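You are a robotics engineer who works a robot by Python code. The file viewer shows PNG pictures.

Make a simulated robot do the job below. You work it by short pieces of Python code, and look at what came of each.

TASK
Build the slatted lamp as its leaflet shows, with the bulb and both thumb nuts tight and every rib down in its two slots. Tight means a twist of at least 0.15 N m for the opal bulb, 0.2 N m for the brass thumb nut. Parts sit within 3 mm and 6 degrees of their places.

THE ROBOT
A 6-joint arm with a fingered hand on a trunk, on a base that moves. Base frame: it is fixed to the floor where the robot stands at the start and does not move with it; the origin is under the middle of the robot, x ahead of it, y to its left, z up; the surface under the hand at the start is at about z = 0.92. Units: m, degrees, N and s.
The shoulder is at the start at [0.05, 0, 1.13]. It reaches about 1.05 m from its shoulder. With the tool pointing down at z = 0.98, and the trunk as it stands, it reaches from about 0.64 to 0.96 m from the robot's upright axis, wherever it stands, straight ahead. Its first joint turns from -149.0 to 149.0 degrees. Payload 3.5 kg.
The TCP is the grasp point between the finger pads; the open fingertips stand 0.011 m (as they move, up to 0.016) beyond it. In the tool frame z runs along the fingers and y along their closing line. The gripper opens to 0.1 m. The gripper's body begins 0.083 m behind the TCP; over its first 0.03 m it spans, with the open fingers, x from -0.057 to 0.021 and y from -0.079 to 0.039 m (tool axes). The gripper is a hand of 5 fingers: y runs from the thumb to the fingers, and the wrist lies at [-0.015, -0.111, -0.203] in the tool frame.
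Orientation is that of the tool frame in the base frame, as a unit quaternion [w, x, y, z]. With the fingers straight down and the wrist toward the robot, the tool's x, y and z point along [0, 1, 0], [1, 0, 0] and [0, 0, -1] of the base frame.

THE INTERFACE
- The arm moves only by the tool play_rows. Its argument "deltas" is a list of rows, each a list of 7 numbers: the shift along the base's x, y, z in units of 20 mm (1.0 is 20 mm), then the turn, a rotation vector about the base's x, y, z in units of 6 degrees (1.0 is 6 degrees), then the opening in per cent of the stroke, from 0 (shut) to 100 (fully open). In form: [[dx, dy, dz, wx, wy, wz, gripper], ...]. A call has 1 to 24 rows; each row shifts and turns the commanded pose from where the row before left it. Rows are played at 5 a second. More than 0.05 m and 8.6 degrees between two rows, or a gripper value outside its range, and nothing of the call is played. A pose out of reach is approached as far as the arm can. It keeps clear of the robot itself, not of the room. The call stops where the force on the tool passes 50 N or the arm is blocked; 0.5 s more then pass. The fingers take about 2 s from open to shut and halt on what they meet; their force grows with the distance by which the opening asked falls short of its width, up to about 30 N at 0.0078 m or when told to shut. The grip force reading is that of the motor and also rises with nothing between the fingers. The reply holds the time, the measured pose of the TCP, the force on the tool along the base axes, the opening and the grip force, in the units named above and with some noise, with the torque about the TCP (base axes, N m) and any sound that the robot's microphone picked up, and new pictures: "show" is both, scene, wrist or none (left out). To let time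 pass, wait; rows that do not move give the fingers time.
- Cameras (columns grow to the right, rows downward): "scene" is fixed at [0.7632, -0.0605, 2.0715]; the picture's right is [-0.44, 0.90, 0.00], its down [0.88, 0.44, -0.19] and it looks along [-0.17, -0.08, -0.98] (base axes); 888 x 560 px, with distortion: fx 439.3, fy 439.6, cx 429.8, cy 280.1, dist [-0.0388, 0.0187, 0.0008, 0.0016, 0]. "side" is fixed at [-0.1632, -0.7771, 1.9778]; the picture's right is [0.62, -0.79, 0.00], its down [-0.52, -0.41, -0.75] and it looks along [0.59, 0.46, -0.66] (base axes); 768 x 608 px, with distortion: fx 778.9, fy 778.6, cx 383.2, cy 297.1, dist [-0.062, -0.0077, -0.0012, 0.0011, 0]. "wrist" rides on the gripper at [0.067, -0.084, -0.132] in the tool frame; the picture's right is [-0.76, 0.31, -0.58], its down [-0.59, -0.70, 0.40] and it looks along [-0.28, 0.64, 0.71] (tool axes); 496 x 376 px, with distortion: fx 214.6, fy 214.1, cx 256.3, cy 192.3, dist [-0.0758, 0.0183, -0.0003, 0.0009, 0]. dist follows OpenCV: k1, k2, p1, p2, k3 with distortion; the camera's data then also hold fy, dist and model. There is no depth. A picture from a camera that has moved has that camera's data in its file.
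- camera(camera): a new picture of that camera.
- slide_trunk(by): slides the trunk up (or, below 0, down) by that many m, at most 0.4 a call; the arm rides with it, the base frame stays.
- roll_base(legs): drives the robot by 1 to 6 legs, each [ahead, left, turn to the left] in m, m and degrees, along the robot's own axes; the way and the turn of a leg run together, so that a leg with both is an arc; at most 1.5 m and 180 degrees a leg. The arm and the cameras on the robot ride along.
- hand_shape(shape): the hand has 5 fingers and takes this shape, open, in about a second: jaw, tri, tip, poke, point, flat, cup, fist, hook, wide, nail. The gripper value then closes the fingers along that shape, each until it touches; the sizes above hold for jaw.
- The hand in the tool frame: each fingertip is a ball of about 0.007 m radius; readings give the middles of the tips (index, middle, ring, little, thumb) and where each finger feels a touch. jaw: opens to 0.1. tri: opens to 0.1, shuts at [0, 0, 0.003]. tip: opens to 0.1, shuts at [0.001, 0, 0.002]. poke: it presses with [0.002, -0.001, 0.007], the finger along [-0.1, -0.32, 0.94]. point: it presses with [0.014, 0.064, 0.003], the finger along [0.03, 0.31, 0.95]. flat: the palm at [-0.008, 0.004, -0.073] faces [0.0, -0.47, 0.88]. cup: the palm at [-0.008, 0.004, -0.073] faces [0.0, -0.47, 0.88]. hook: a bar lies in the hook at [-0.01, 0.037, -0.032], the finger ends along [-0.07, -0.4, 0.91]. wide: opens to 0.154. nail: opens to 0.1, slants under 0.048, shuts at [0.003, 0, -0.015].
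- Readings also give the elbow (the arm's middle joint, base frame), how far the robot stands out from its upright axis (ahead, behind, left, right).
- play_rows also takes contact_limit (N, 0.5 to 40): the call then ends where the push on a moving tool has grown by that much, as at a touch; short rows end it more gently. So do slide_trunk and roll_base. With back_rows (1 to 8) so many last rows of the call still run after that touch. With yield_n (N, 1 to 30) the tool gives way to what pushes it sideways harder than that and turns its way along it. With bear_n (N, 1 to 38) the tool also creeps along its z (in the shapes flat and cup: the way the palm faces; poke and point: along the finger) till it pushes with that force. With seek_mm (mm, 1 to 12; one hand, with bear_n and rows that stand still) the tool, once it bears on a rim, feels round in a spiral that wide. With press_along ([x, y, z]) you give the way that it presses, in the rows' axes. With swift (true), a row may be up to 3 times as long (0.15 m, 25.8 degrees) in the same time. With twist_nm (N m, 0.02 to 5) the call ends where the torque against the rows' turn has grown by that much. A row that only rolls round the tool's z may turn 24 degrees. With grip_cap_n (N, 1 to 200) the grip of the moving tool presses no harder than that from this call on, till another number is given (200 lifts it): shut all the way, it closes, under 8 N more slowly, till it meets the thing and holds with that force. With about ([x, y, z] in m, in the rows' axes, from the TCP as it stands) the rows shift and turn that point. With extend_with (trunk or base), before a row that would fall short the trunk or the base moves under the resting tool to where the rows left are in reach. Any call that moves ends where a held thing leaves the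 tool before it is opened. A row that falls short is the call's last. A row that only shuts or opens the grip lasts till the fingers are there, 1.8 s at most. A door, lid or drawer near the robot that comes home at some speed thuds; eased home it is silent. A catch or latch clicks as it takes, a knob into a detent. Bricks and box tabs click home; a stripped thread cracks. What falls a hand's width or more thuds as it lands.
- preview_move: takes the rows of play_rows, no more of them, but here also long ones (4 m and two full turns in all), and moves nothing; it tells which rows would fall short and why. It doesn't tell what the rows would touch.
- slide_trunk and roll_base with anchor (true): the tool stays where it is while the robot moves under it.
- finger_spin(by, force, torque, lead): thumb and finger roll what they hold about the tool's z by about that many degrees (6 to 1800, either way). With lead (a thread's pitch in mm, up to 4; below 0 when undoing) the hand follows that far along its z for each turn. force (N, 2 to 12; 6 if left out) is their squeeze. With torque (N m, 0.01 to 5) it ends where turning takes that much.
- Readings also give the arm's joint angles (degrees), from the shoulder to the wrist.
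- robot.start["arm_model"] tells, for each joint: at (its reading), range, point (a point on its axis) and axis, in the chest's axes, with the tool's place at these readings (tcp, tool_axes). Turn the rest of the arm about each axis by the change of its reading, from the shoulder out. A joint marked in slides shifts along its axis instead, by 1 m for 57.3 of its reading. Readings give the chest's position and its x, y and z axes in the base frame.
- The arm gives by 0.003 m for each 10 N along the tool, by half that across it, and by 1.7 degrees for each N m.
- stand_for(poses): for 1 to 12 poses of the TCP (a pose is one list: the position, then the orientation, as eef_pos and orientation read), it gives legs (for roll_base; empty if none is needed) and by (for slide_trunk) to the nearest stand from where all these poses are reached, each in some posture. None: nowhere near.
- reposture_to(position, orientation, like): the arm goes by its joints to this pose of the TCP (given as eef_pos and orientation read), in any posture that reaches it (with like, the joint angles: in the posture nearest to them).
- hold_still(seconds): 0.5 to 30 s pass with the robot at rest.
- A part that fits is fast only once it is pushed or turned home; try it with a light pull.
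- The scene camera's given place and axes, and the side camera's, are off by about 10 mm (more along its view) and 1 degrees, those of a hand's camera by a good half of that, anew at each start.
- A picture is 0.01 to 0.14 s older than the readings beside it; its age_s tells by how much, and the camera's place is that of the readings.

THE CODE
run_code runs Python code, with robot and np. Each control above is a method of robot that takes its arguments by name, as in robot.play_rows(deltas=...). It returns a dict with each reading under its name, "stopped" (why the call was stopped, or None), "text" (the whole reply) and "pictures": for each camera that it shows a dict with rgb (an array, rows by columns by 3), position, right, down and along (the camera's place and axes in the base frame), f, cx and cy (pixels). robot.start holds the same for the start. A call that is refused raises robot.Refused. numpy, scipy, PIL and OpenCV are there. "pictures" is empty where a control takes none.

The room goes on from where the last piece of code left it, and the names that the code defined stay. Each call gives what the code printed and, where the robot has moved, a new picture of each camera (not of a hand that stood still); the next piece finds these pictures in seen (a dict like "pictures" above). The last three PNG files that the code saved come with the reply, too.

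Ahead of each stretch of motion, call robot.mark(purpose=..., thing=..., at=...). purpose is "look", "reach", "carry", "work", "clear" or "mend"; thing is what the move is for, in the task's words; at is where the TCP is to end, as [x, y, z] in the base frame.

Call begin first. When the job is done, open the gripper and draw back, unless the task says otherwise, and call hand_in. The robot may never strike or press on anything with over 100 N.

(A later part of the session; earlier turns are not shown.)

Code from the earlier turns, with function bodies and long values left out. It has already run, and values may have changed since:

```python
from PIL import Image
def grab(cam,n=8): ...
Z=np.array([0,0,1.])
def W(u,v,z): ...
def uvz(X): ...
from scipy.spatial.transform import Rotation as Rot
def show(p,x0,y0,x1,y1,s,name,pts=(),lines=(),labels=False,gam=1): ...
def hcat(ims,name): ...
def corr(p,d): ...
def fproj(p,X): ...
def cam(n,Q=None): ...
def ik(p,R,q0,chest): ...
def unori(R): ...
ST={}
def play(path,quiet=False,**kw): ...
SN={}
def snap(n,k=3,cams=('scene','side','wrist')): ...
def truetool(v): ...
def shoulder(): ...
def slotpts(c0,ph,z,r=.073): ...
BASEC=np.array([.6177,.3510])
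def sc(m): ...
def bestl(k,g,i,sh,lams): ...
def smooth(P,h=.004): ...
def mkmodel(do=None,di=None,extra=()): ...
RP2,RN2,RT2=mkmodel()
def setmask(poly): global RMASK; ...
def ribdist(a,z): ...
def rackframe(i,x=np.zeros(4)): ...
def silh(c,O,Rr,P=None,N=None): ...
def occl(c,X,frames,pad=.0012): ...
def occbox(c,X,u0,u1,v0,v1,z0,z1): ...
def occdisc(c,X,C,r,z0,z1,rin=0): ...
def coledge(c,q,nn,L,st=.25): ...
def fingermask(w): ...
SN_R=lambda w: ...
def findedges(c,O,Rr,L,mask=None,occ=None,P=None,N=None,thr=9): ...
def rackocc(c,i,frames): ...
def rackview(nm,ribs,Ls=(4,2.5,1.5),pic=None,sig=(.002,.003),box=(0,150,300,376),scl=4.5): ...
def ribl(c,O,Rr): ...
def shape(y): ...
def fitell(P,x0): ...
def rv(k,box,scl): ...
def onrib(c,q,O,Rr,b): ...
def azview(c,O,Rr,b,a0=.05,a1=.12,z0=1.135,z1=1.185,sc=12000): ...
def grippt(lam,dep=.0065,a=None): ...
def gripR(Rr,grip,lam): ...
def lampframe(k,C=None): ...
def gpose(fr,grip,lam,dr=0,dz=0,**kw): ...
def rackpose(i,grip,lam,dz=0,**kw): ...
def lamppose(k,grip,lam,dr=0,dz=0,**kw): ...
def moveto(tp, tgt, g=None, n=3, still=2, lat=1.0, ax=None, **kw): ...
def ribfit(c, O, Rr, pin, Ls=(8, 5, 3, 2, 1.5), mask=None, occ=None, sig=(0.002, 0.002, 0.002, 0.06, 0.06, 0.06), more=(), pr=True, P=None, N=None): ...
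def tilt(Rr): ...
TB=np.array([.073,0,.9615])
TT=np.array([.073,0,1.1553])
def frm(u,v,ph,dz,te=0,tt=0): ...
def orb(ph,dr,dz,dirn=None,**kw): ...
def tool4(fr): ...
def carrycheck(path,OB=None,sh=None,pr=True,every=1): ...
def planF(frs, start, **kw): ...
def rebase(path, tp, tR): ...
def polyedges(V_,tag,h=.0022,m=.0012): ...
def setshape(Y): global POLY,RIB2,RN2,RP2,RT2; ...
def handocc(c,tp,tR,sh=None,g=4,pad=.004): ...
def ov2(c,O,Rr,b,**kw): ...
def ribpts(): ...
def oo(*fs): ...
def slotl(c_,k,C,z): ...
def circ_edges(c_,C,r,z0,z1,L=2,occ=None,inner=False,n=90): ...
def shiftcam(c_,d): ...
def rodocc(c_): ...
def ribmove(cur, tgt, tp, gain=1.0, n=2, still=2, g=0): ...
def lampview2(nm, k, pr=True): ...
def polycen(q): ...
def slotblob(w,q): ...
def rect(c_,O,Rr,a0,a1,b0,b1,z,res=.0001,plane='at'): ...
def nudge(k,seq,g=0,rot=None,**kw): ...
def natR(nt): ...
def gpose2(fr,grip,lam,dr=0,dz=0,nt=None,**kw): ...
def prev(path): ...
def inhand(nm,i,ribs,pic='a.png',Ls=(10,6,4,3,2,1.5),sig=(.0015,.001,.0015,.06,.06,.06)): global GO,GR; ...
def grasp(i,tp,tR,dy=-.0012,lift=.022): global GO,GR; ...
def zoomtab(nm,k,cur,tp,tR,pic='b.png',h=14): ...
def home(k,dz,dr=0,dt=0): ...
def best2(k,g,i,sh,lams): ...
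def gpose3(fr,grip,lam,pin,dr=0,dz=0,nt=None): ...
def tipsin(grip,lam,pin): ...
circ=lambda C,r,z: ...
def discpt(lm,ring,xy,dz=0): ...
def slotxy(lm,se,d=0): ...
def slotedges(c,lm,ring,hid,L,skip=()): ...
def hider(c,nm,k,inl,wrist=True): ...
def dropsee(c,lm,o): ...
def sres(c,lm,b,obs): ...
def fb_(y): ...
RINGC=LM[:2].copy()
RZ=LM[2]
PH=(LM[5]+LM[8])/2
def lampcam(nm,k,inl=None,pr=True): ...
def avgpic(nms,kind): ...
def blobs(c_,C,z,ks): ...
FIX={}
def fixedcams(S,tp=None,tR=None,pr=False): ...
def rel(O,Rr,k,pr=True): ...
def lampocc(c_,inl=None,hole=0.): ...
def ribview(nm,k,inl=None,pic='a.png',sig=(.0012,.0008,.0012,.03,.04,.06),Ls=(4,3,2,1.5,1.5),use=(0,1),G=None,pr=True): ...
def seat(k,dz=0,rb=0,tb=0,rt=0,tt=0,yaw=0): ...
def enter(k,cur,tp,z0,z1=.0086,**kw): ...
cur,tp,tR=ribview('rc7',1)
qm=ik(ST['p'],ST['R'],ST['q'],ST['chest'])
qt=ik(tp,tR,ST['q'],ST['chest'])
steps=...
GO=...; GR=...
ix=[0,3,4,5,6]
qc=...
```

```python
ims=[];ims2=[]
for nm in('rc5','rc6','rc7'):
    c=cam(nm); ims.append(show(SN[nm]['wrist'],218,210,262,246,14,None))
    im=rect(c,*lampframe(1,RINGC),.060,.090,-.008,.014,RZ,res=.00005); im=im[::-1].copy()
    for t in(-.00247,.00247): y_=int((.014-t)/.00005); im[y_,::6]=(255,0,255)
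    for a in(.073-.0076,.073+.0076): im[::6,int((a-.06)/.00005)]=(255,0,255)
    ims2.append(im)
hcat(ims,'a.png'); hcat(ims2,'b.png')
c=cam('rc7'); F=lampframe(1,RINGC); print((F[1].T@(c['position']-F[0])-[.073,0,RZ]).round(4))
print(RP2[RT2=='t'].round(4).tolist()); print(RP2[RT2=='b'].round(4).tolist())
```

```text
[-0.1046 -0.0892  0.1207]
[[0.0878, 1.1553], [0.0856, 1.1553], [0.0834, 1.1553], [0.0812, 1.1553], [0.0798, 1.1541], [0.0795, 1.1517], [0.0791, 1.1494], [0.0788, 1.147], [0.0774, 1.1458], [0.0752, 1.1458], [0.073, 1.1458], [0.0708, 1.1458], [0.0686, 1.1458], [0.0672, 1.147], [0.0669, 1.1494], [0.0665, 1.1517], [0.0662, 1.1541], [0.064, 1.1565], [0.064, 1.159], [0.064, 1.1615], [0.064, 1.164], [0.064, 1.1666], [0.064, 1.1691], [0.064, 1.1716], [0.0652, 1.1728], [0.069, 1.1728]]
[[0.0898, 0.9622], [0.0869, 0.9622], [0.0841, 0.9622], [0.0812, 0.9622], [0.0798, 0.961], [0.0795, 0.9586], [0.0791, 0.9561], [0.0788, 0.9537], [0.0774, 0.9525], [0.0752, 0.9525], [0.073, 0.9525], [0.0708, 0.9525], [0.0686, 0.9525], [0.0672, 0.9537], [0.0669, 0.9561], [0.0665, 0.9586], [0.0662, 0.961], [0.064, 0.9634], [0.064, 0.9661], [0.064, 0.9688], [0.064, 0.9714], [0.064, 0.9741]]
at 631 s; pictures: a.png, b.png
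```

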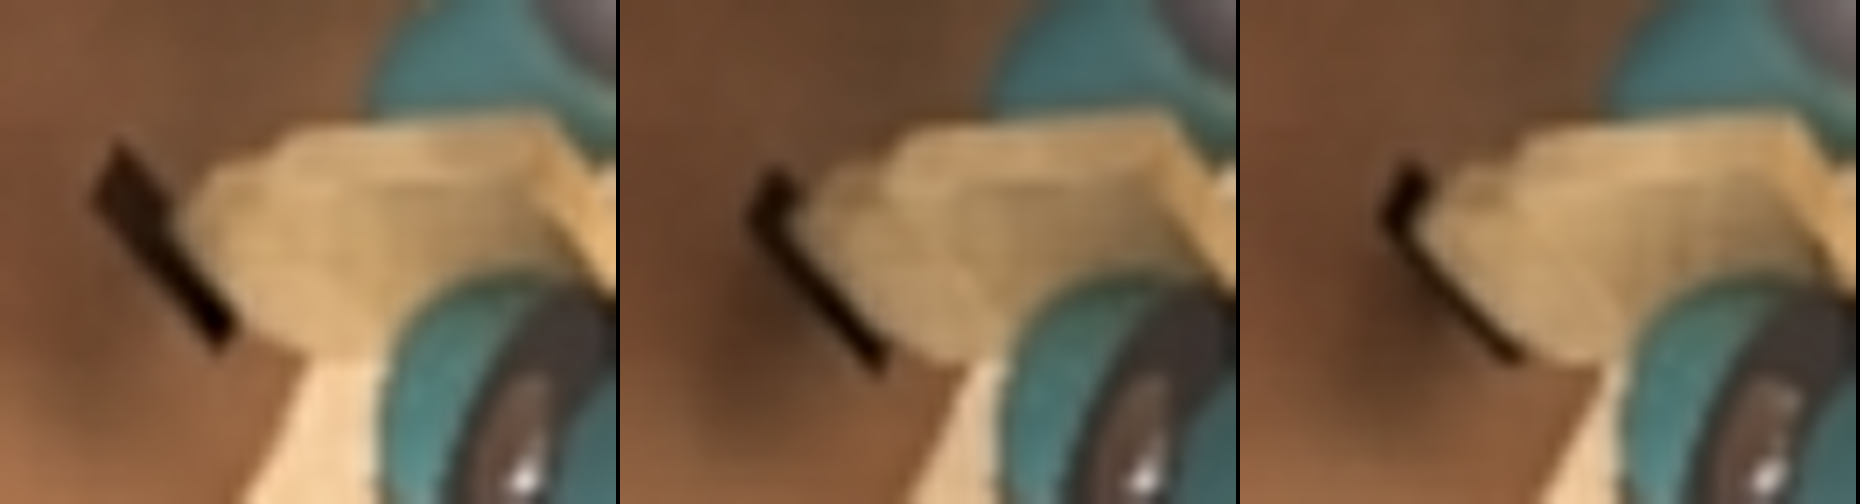

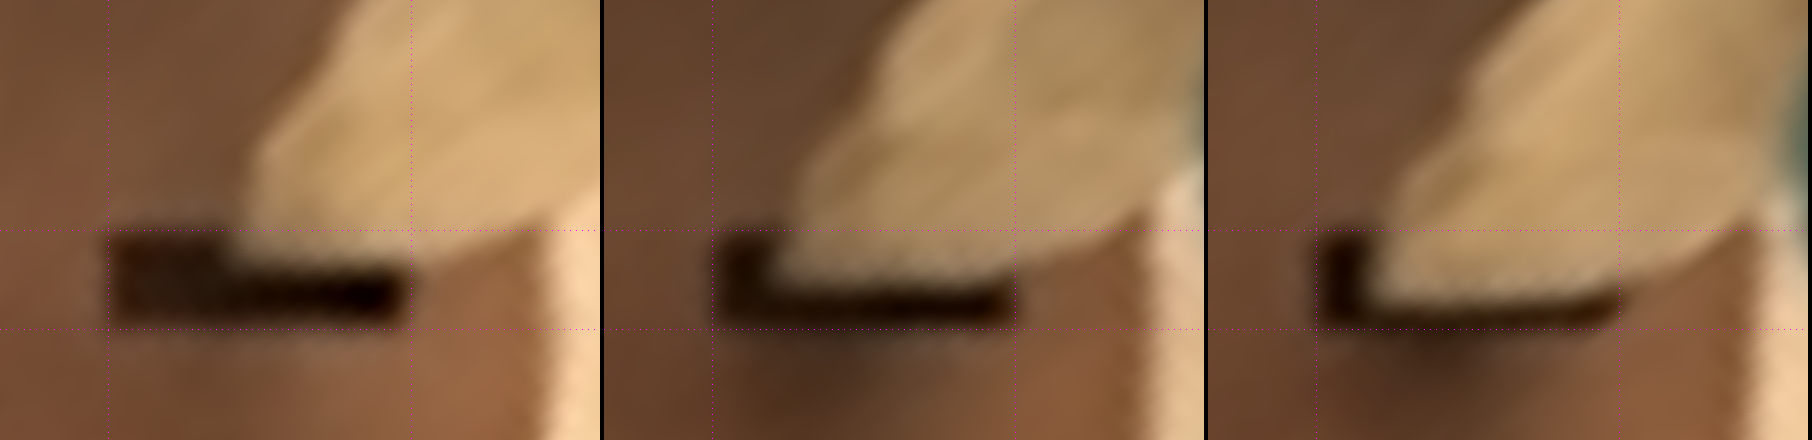

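```python
def grabn(kind,n=12):
    ps=[robot.camera(camera=kind)['pictures'][kind] for _ in range(n)]; p=dict(ps[0]); p['rgb']=np.mean([q['rgb'].astype(float) for q in ps],0).round().astype(np.uint8); return p
ims=[];im2=[]
for nm in('rc5','rc6','rc7'):
    cn=corr(SN[nm]['side'],FIX['side']); q=fproj(cn,slotpts(BASEC,PH,.9615)[1])[0]
    ims.append(show(cn,q[0]-12,q[1]-20,q[0]+16,q[1]+8,20,None,gam=.8)); im2.append(show(cn,q[0]-12,q[1]-20,q[0]+16,q[1]+8,20,None,gam=.8,lines=[slotl(cn,1,BASEC,.9615),slotl(cn,0,BASEC,.9615)]+(ribl(cn,*cur) if nm=='rc7' else [])))
Image.fromarray(np.vstack([np.hstack(ims),np.hstack(im2)])).save('a.png')
cn=corr(SN['rc4']['side'],FIX['side']); a=show(cn,372,280,412,310,24,None); c=SN['rc4']['wrist']; b=show(c,118,222,148,248,28,None); hcat([a,b],'b.png')
```

```text
at 631 s; pictures: a.png, b.png
```

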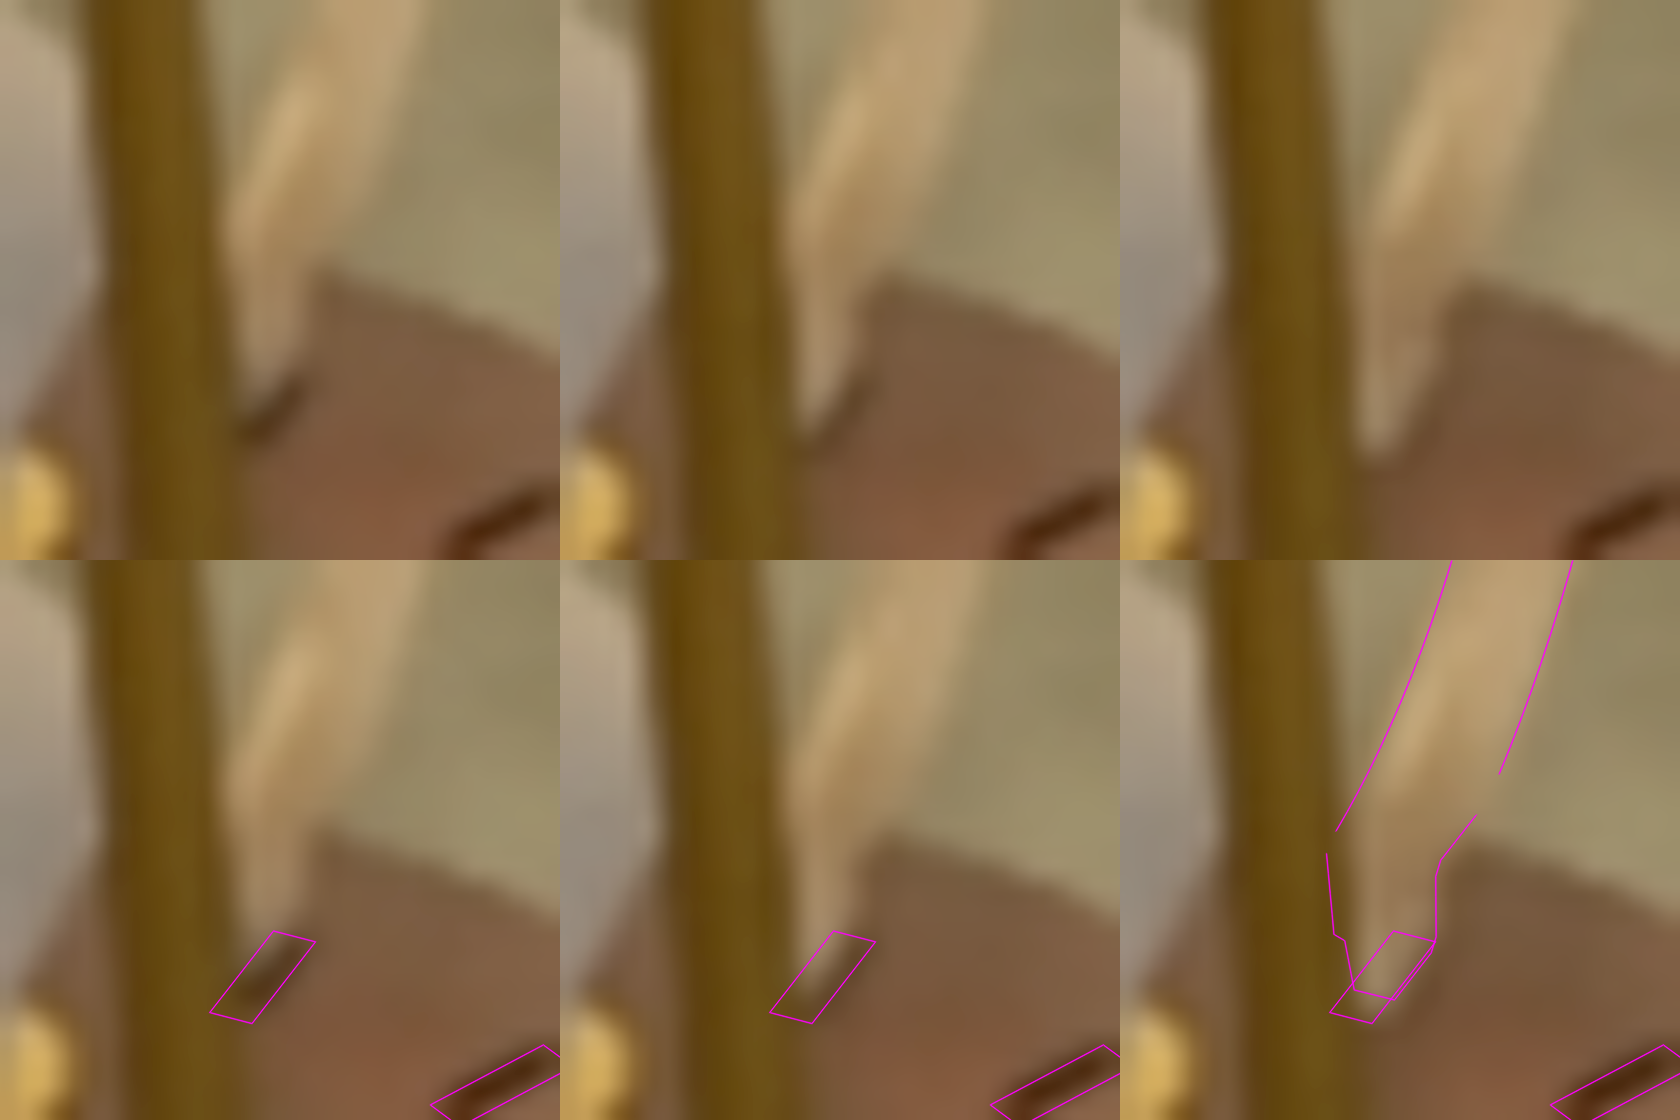

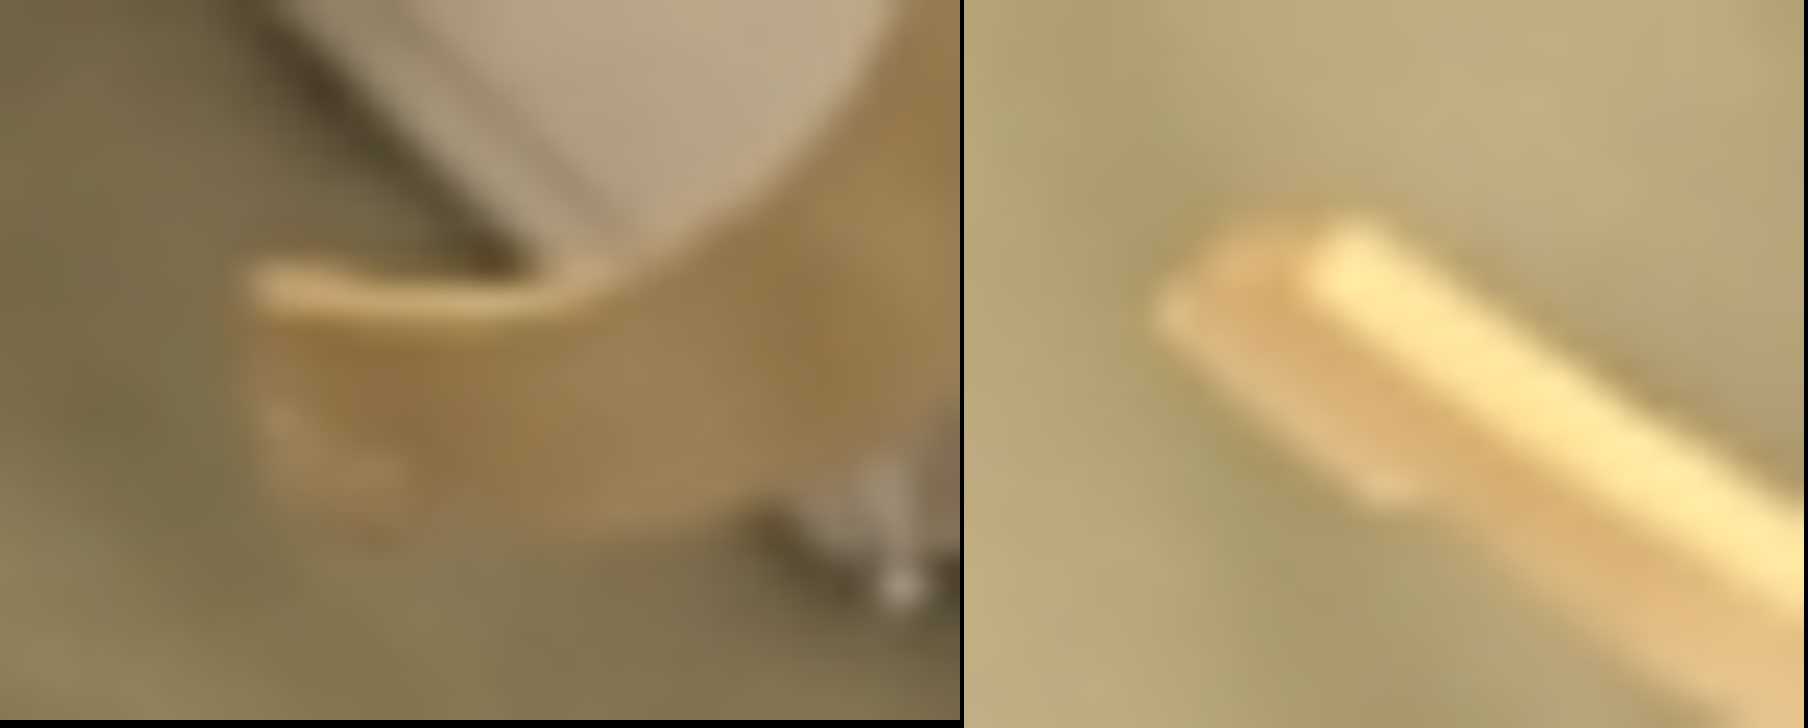

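```python
robot.mark(purpose='mend',thing='rib',at=[float(a) for a in ST['cp']+Z*.0023])
r=nudge(1,[(0,0,2.5)]*4); snap('rc8'); cur,tp,tR=ribview('rc8',1,pic=None); print(unori(ST['cR']).round(2),unori(tR).round(2))
```

```text
t 631.6 uvz [0.6798 0.3941 1.1779] ori [126.56  -0.56 -21.72] F [ 0.4 -0.2 -0.6] T [ 0.01 -0.01  0.01] w 0.0002 gf 11.8 q [-6.5, 105.6, 0.0, 8.1, 39.8, -91.6, -101.8]  
  > mean force: [-0.05, 0.06, -0.25]
  > touch: [[0.0081, 0.0006, 0.0016], [-0.0094, 0.001, 0.0039], -, -, [-0.0006, -0.0025, 0.0025]]
  > joints allow a turn about the tool's z of: [230.0, -50.0]
   err mm [ 0.   0.1 -1.6]
rc8 delta [ 1.4  1.3  1.  -5.4 -0.7  2.2] sd [0.13 0.14 0.08 0.79 0.93 0.51] n [97, 0] med 0.07
 prior   bottom (r,t,z) mm [ 0.24 -2.2  10.94]  top [ 0.53 -0.72 11.07]  rot (e,t,z) [-0.65  0.05 -0.35]
rib fit: shift mm [ 0.03 -0.06  0.25] turn deg (about e,t,z) [-0.03 -0.01  0.22] n [31, 80, 54] med 0.29 sd [0.36 0.24 0.38 0.11 0.26 0.24]
   bottom (r,t,z) mm [ 0.31 -2.4  11.19]  top [ 0.56 -0.82 11.32]  rot (e,t,z) [-0.68  0.04 -0.13]
[126.68  -0.23 -21.64] [126.81  -0.35 -21.72]
at 632 s; pictures: scene, wrist, side
```

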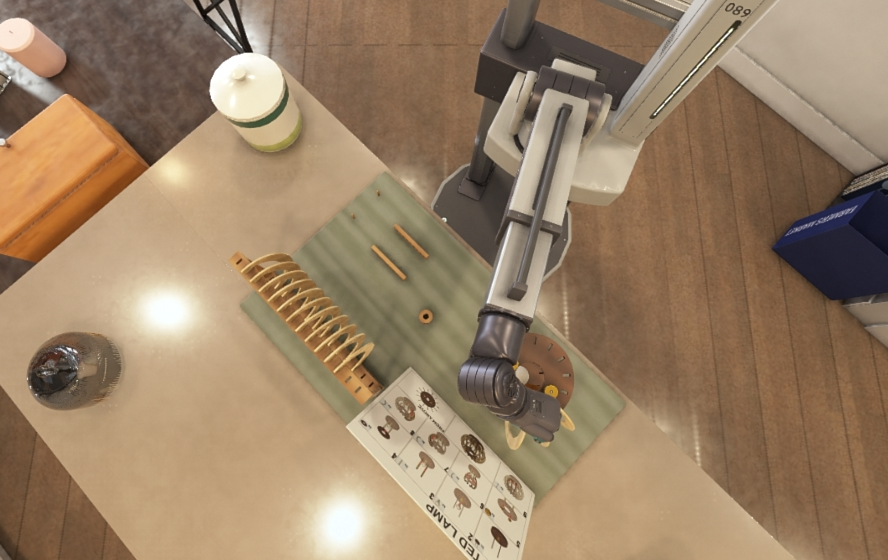

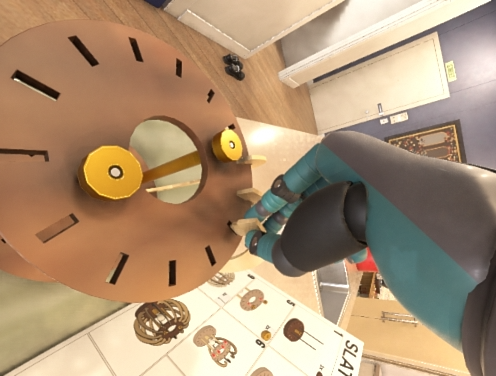

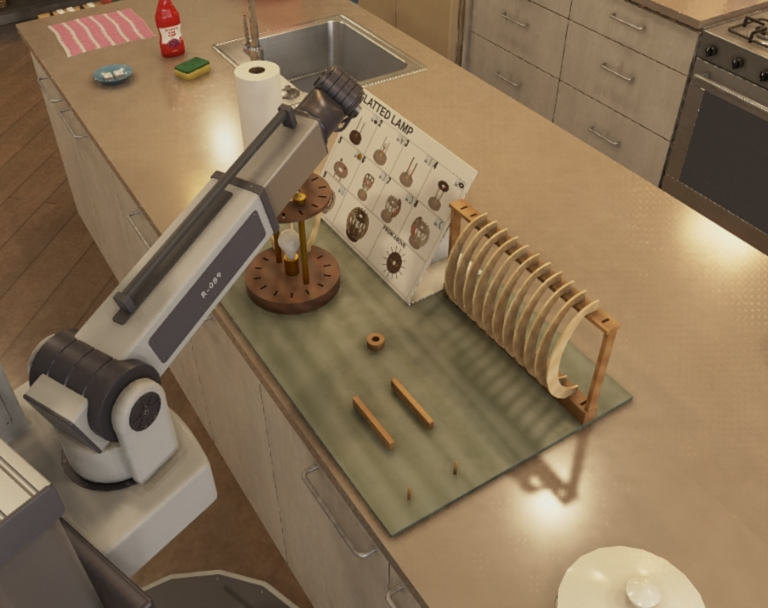

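```python
def snap(n,k=3,cams=('scene','side','wrist')):
    SN[n]={c:grab(c,k) for c in cams}; SN[n].update(r=ST['r'],cp=ST['cp'].copy(),cR=ST['cR'].copy(),sh=shoulder()); return SN[n]
rv=lambda d:Rot.from_rotvec(np.radians(W(*d))).as_matrix()
SN['rc8'].update(cp=ST['cp'].copy(),cR=ST['cR'].copy())
cp7=ST['cp']-Z*.0025; cp6=cp7-W(.4,.2,-3)*1e-3; cp5=cp6-W(-.8,.4,-3)*1e-3; R6=rv((-.03,-.19,-.16)).T@ST['cR']; R5=rv((-.43,.15,-.55)).T@R6
SN['rc6'].update(cp=cp6,cR=R6); SN['rc5'].update(cp=cp5,cR=R5)
def offs(nms,pr=True):
    P=[];E=[];last=None
    for n in nms:
        p_,R_=truetool(n); P.append(p_-SN[n]['cp']); e=Rot.from_matrix(R_@SN[n]['cR'].T).as_rotvec()
        if last is not None and np.allclose(last,SN[n]['cR'],atol=1e-9): E[-1].append(e)
        else: E.append([e])
        last=SN[n]['cR']
        if pr: print(' off',n,(uvz(P[-1])*1e3).round(2),np.degrees(uvz(e)).round(2))
    return np.mean(P,0),np.mean([np.mean(e,0) for e in E],0),np.mean(E[-1],0)
def aim(k,nms,z,turn=True,**kw):
    # commanded pose that is expected to put the rib at seat(k,z); without turn the orientation stays and the two tabs share the rest
    dP,dE,eL=offs(nms); tg=seat(k,z,**kw)
    if turn: p_,R_=tool4(tg); return p_-dP,Rot.from_rotvec(dE).as_matrix().T@R_
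    R_=Rot.from_rotvec(eL).as_matrix()@ST['cR']; Rr=R_@GR; a,b=TT-[0,0,.009],TB-[0,0,.009]; d=[tg[0]+tg[1]@T-(R_@GO+Rr@T) for T in(a,b)]; p_=(d[0]+d[1])/2; print(' share (r,t) mm top',(tg[1].T@(p_-d[0])*1e3)[:2].round(2)); return p_-dP,ST['cR'].copy()
print(unori(tR),rel(*cur,1,False)); GO,GR=tR.T@(cur[0]-tp),tR.T@cur[1]
c0,Rc=aim(1,['rc5','rc6','rc8'],.012); print((uvz(c0-ST['cp'])*1e3).round(2),np.degrees(uvz(Rot.from_matrix(Rc@ST['cR'].T).as_rotvec())).round(2))
r=play([(c0,Rc,0)]*3); snap('rc9'); cur,tp,tR=ribview('rc9',1); offs(['rc5','rc6','rc8','rc9']);
```

```text
[126.8066  -0.3477 -21.7177] ([array([ 0.3137, -2.3995, 11.1947]), array([ 0.5642, -0.817 , 11.3218])], array([-0.6836,  0.0432, -0.1342]))
 off rc5 [ 1.12  2.05 -0.97] [ 0.15 -0.2   0.36]
 off rc6 [ 0.86  1.98 -0.59] [0.3  0.12 0.43]
 off rc8 [ 1.55  1.91 -0.73] [-0.04 -0.13  0.09]
[-0.47  0.1   0.86] [ 0.25  0.15 -0.07]
t 632.3 uvz [0.6795 0.3937 1.179 ] ori [126.34  -0.02 -21.57] F [ 0.  -1.  -0.1] T [0.   0.   0.02] w 0.0002 gf 11.7 q [-6.4, 105.6, 0.0, 8.1, 40.3, -91.7, -101.7]  
  > mean force: [0.19, 0.49, 0.01]
  > touch: [[0.0084, 0.001, 0.0019], [-0.0096, 0.0002, 0.0038], -, -, [-0.0012, -0.0036, 0.0024]]
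  > joints allow a turn about the tool's z of: [230.0, -50.0]
   err mm [ 0.1 -0.4 -1.3]
rc9 delta [ 1.6  0.4  0.8 -5.8 -3.   3.1] sd [0.13 0.13 0.08 0.78 0.95 0.5 ] n [97, 0] med 0.08
 prior   bottom (r,t,z) mm [-0.09 -0.3  12.18]  top [ 0.33 -0.22 12.32]  rot (e,t,z) [-0.24  0.09 -0.15]
rib fit: shift mm [-0.21 -0.18  0.14] turn deg (about e,t,z) [0.07 0.02 0.15] n [31, 79, 49] med 0.27 sd [0.4  0.26 0.38 0.11 0.29 0.26]
   bottom (r,t,z) mm [-0.39 -0.21 12.33]  top [ 0.11 -0.39 12.47]  rot (e,t,z) [-0.16  0.12  0.  ]
 off rc5 [ 1.12  2.05 -0.97] [ 0.15 -0.2   0.36]
 off rc6 [ 0.86  1.98 -0.59] [0.3  0.12 0.43]
 off rc8 [ 1.55  1.91 -0.73] [-0.04 -0.13  0.09]
 off rc9 [ 1.59  2.04 -0.59] [0.05 0.02 0.14]
at 632 s; pictures: scene, wrist, side, a.png
```

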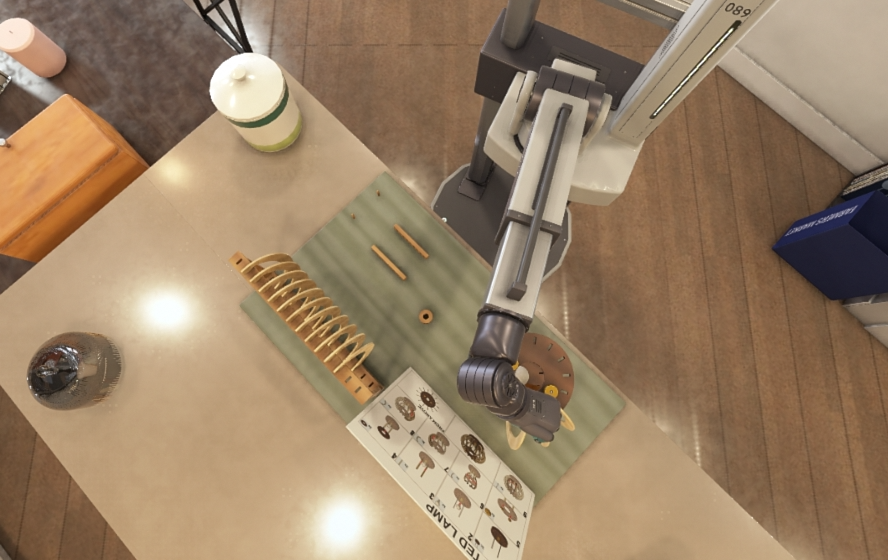

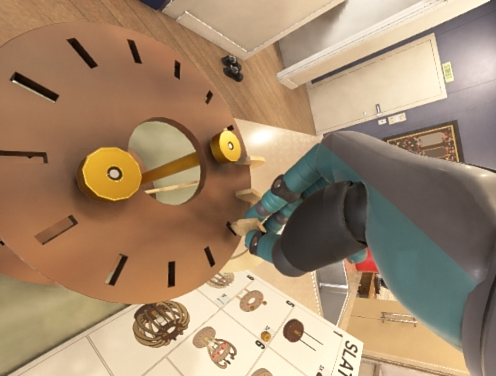

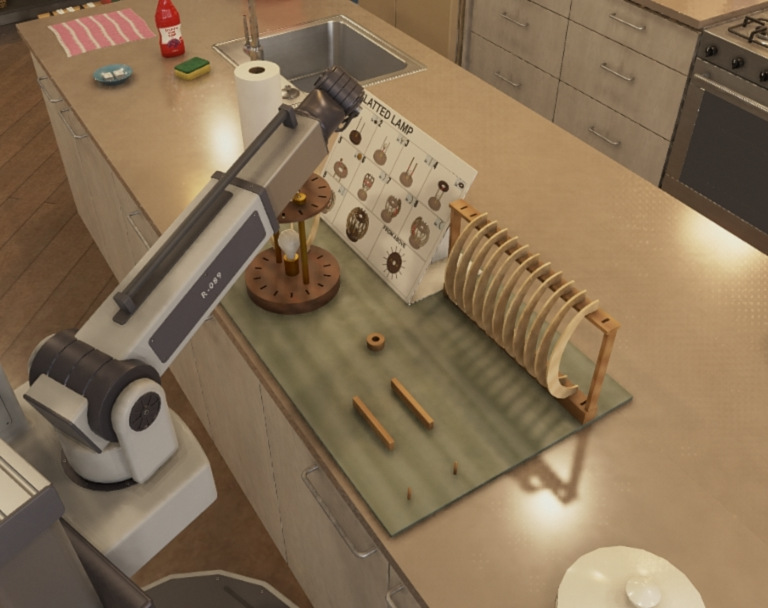

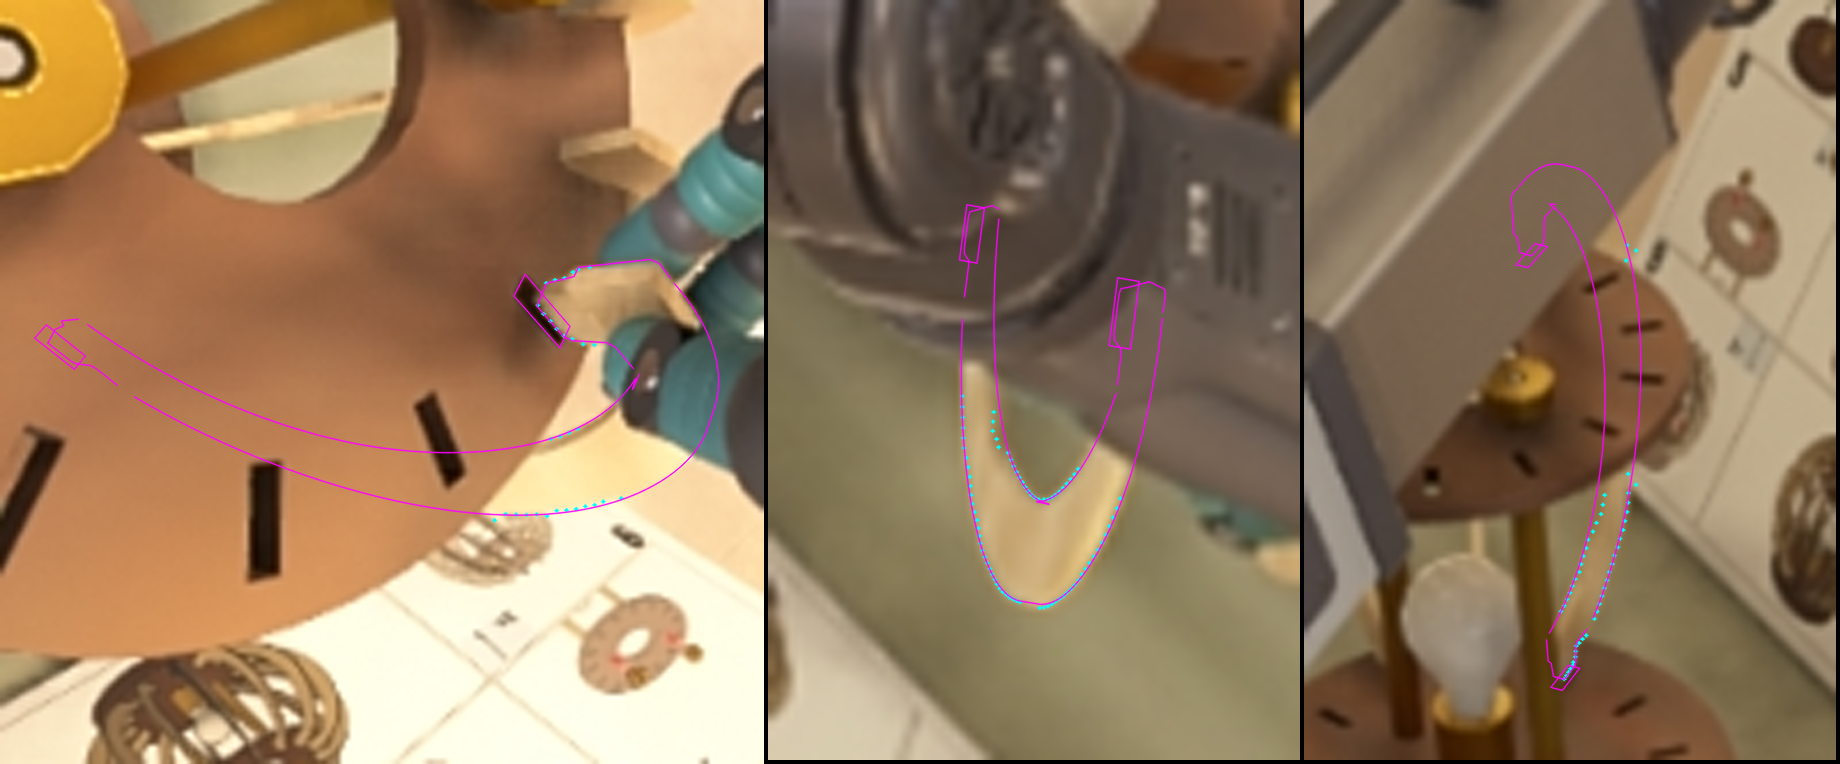

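```python
robot.mark(purpose='carry',thing='rib',at=[float(a) for a in ST['cp']-Z*.012])
r=nudge(1,[(.2,.1,-1.2),(.2,.1,-2.4),(.2,.1,-3.3),(.2,.1,-3.3),(.2,.1,-3.3)]); snap('rc10'); cur,tp,tR=ribview('rc10',1); offs(['rc9','rc10']);
```

```text
t 633.4 uvz [0.679  0.3946 1.1747] ori [126.36  -0.14 -21.55] F [-0.1 -0.4 -0.2] T [ 0.01 -0.02  0.  ] w 0.0002 gf 12.1 q [-6.5, 105.3, 0.0, 8.1, 40.2, -91.4, -101.9]  
  > mean force: [0.01, -0.45, -0.36]
  > touch: [[0.0086, 0.0009, 0.0014], [-0.0087, 0.0011, 0.0042], -, -, [-0.001, -0.003, 0.0031]]
  > joints allow a turn about the tool's z of: [230.0, -50.0]
   err mm [-0.4  0.3 -2.3]
rc10 delta [ 0.9  1.5  1.9 -5.3 -1.9  1.1] sd [0.13 0.13 0.08 0.76 0.95 0.5 ] n [95, 0] med 0.09
 prior   bottom (r,t,z) mm [-0.4   0.05  8.73]  top [-0.03  0.22  8.87]  rot (e,t,z) [-0.26  0.08 -0.16]
rib fit: shift mm [ 0.06 -0.07  0.06] turn deg (about e,t,z) [-0.11  0.15  0.2 ] n [27, 79, 45] med 0.25 sd [0.34 0.24 0.38 0.12 0.26 0.25]
   bottom (r,t,z) mm [-0.89 -0.45  8.81]  top [-0.02  0.09  8.94]  rot (e,t,z) [-0.38  0.23  0.04]
 off rc9 [ 1.59  2.04 -0.59] [0.05 0.02 0.14]
 off rc10 [ 0.93  2.   -0.74] [ 0.03 -0.01  0.14]
at 634 s; pictures: scene, wrist, side, a.png
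```

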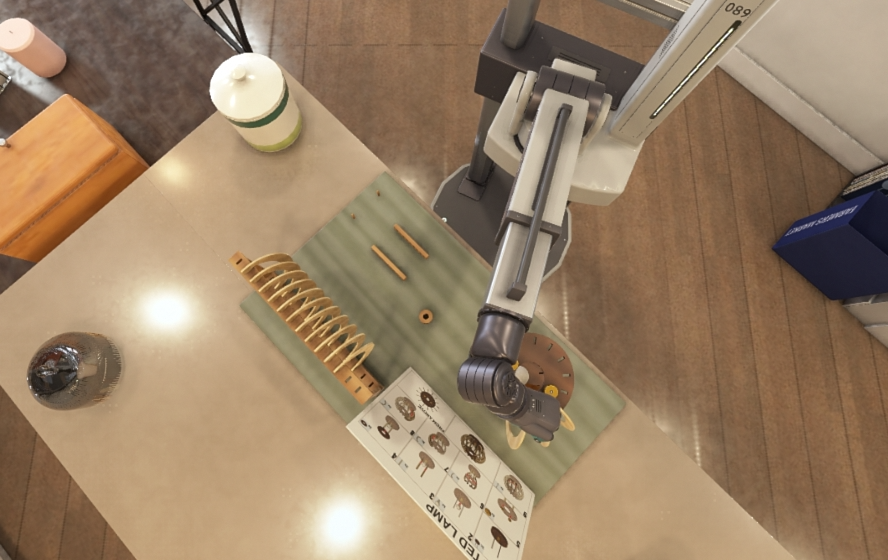

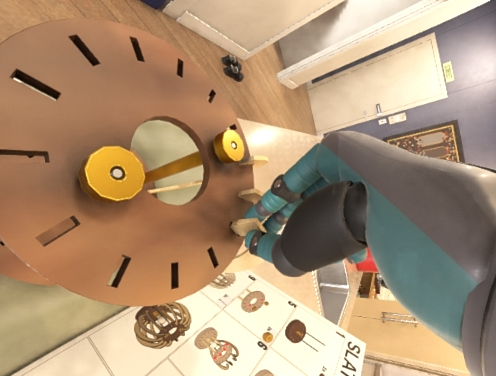

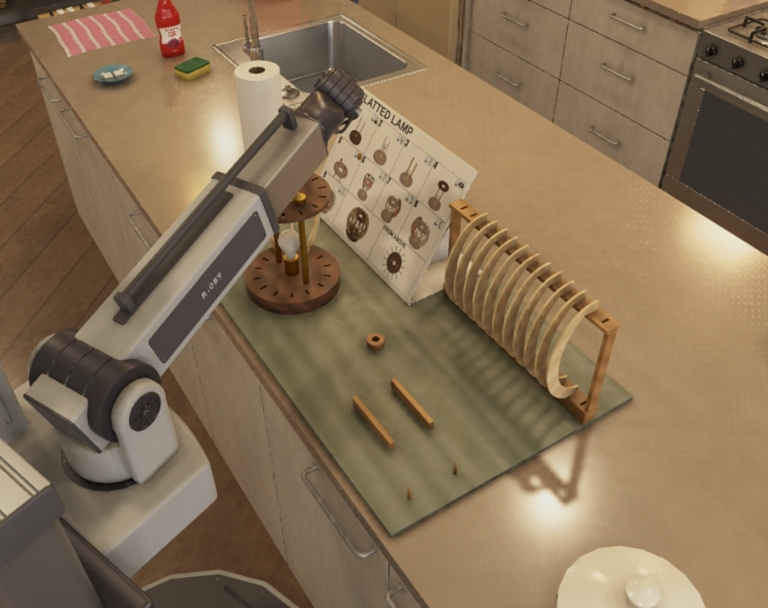

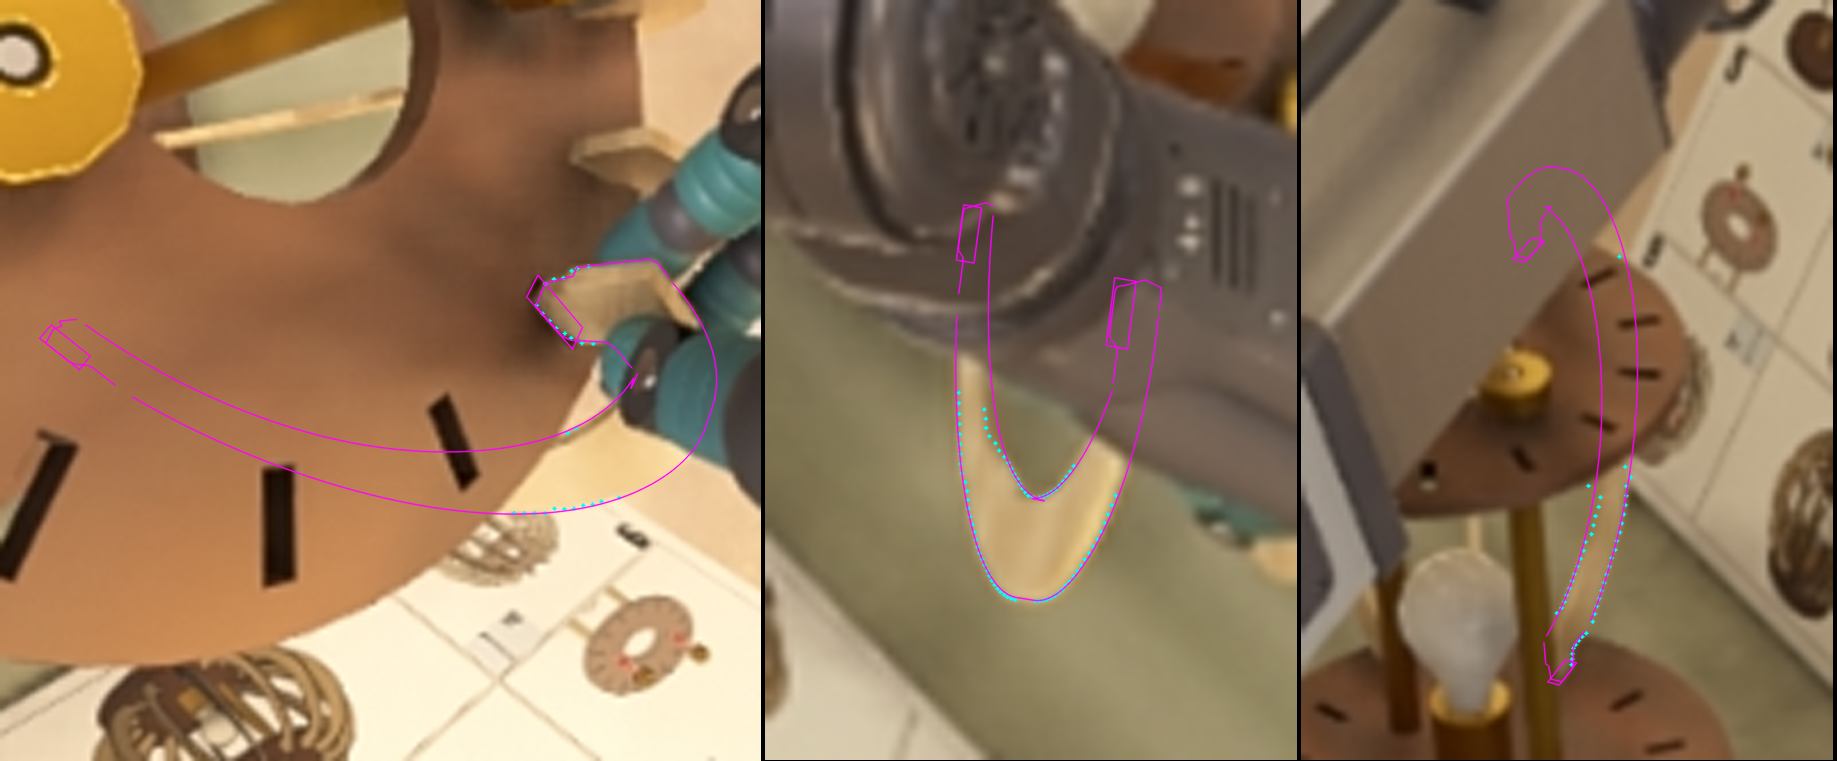

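```python
def home(k,dz,dr=0,dt=0,over=.6):
    robot.mark(purpose='work',thing='rib',at=[float(a) for a in ST['cp']-Z*dz*1e-3])
    return nudge(k,[(dr*.6,dt,-dz*.3),(dr,dt,-dz*.65),(dr,dt,-dz*.92)]+[(dr,dt,-dz-over)]*3)
r=home(1,8.6,dr=.2,dt=0); snap('rc11'); cur,tp,tR=ribview('rc11',1)
```

```text
t 634.8 uvz [0.6776 0.3943 1.1671] ori [126.36  -0.16 -21.66] F [-0.2  0.3  1.6] T [0.02 0.02 0.01] w 0.0002 gf 11.1 q [-6.5, 104.6, 0.0, 7.9, 40.2, -90.8, -102.3]  
  > mean force: [0.48, 0.36, 0.96]
  > touch: [[0.0075, 0.002, 0.0023], [-0.0082, 0.0013, 0.0046], -, -, [-0.0011, -0.0027, 0.0025]]
  > joints allow a turn about the tool's z of: [230.0, -50.0]
   err mm [-2.  -0.1 -0.7]
rc11 delta [ 1.6  1.2  0.7 -5.7 -2.2  0.9] sd [0.11 0.11 0.07 0.65 0.85 0.44] n [107, 0] med 0.07
 prior   bottom (r,t,z) mm [-0.36  0.1   0.7 ]  top [-0.06  0.23  0.84]  rot (e,t,z) [-0.26  0.06 -0.16]
rib fit: shift mm [-0.31 -0.1  -1.1 ] turn deg (about e,t,z) [ 0.02 -0.58  0.16] n [12, 82, 44] med 0.16 sd [0.53 0.32 0.9  0.15 0.37 0.33]
   bottom (r,t,z) mm [ 1.49  0.04 -0.44]  top [-0.17  0.12 -0.31]  rot (e,t,z) [-0.24 -0.52  0.01]
at 635 s; pictures: scene, wrist, side, a.png
```

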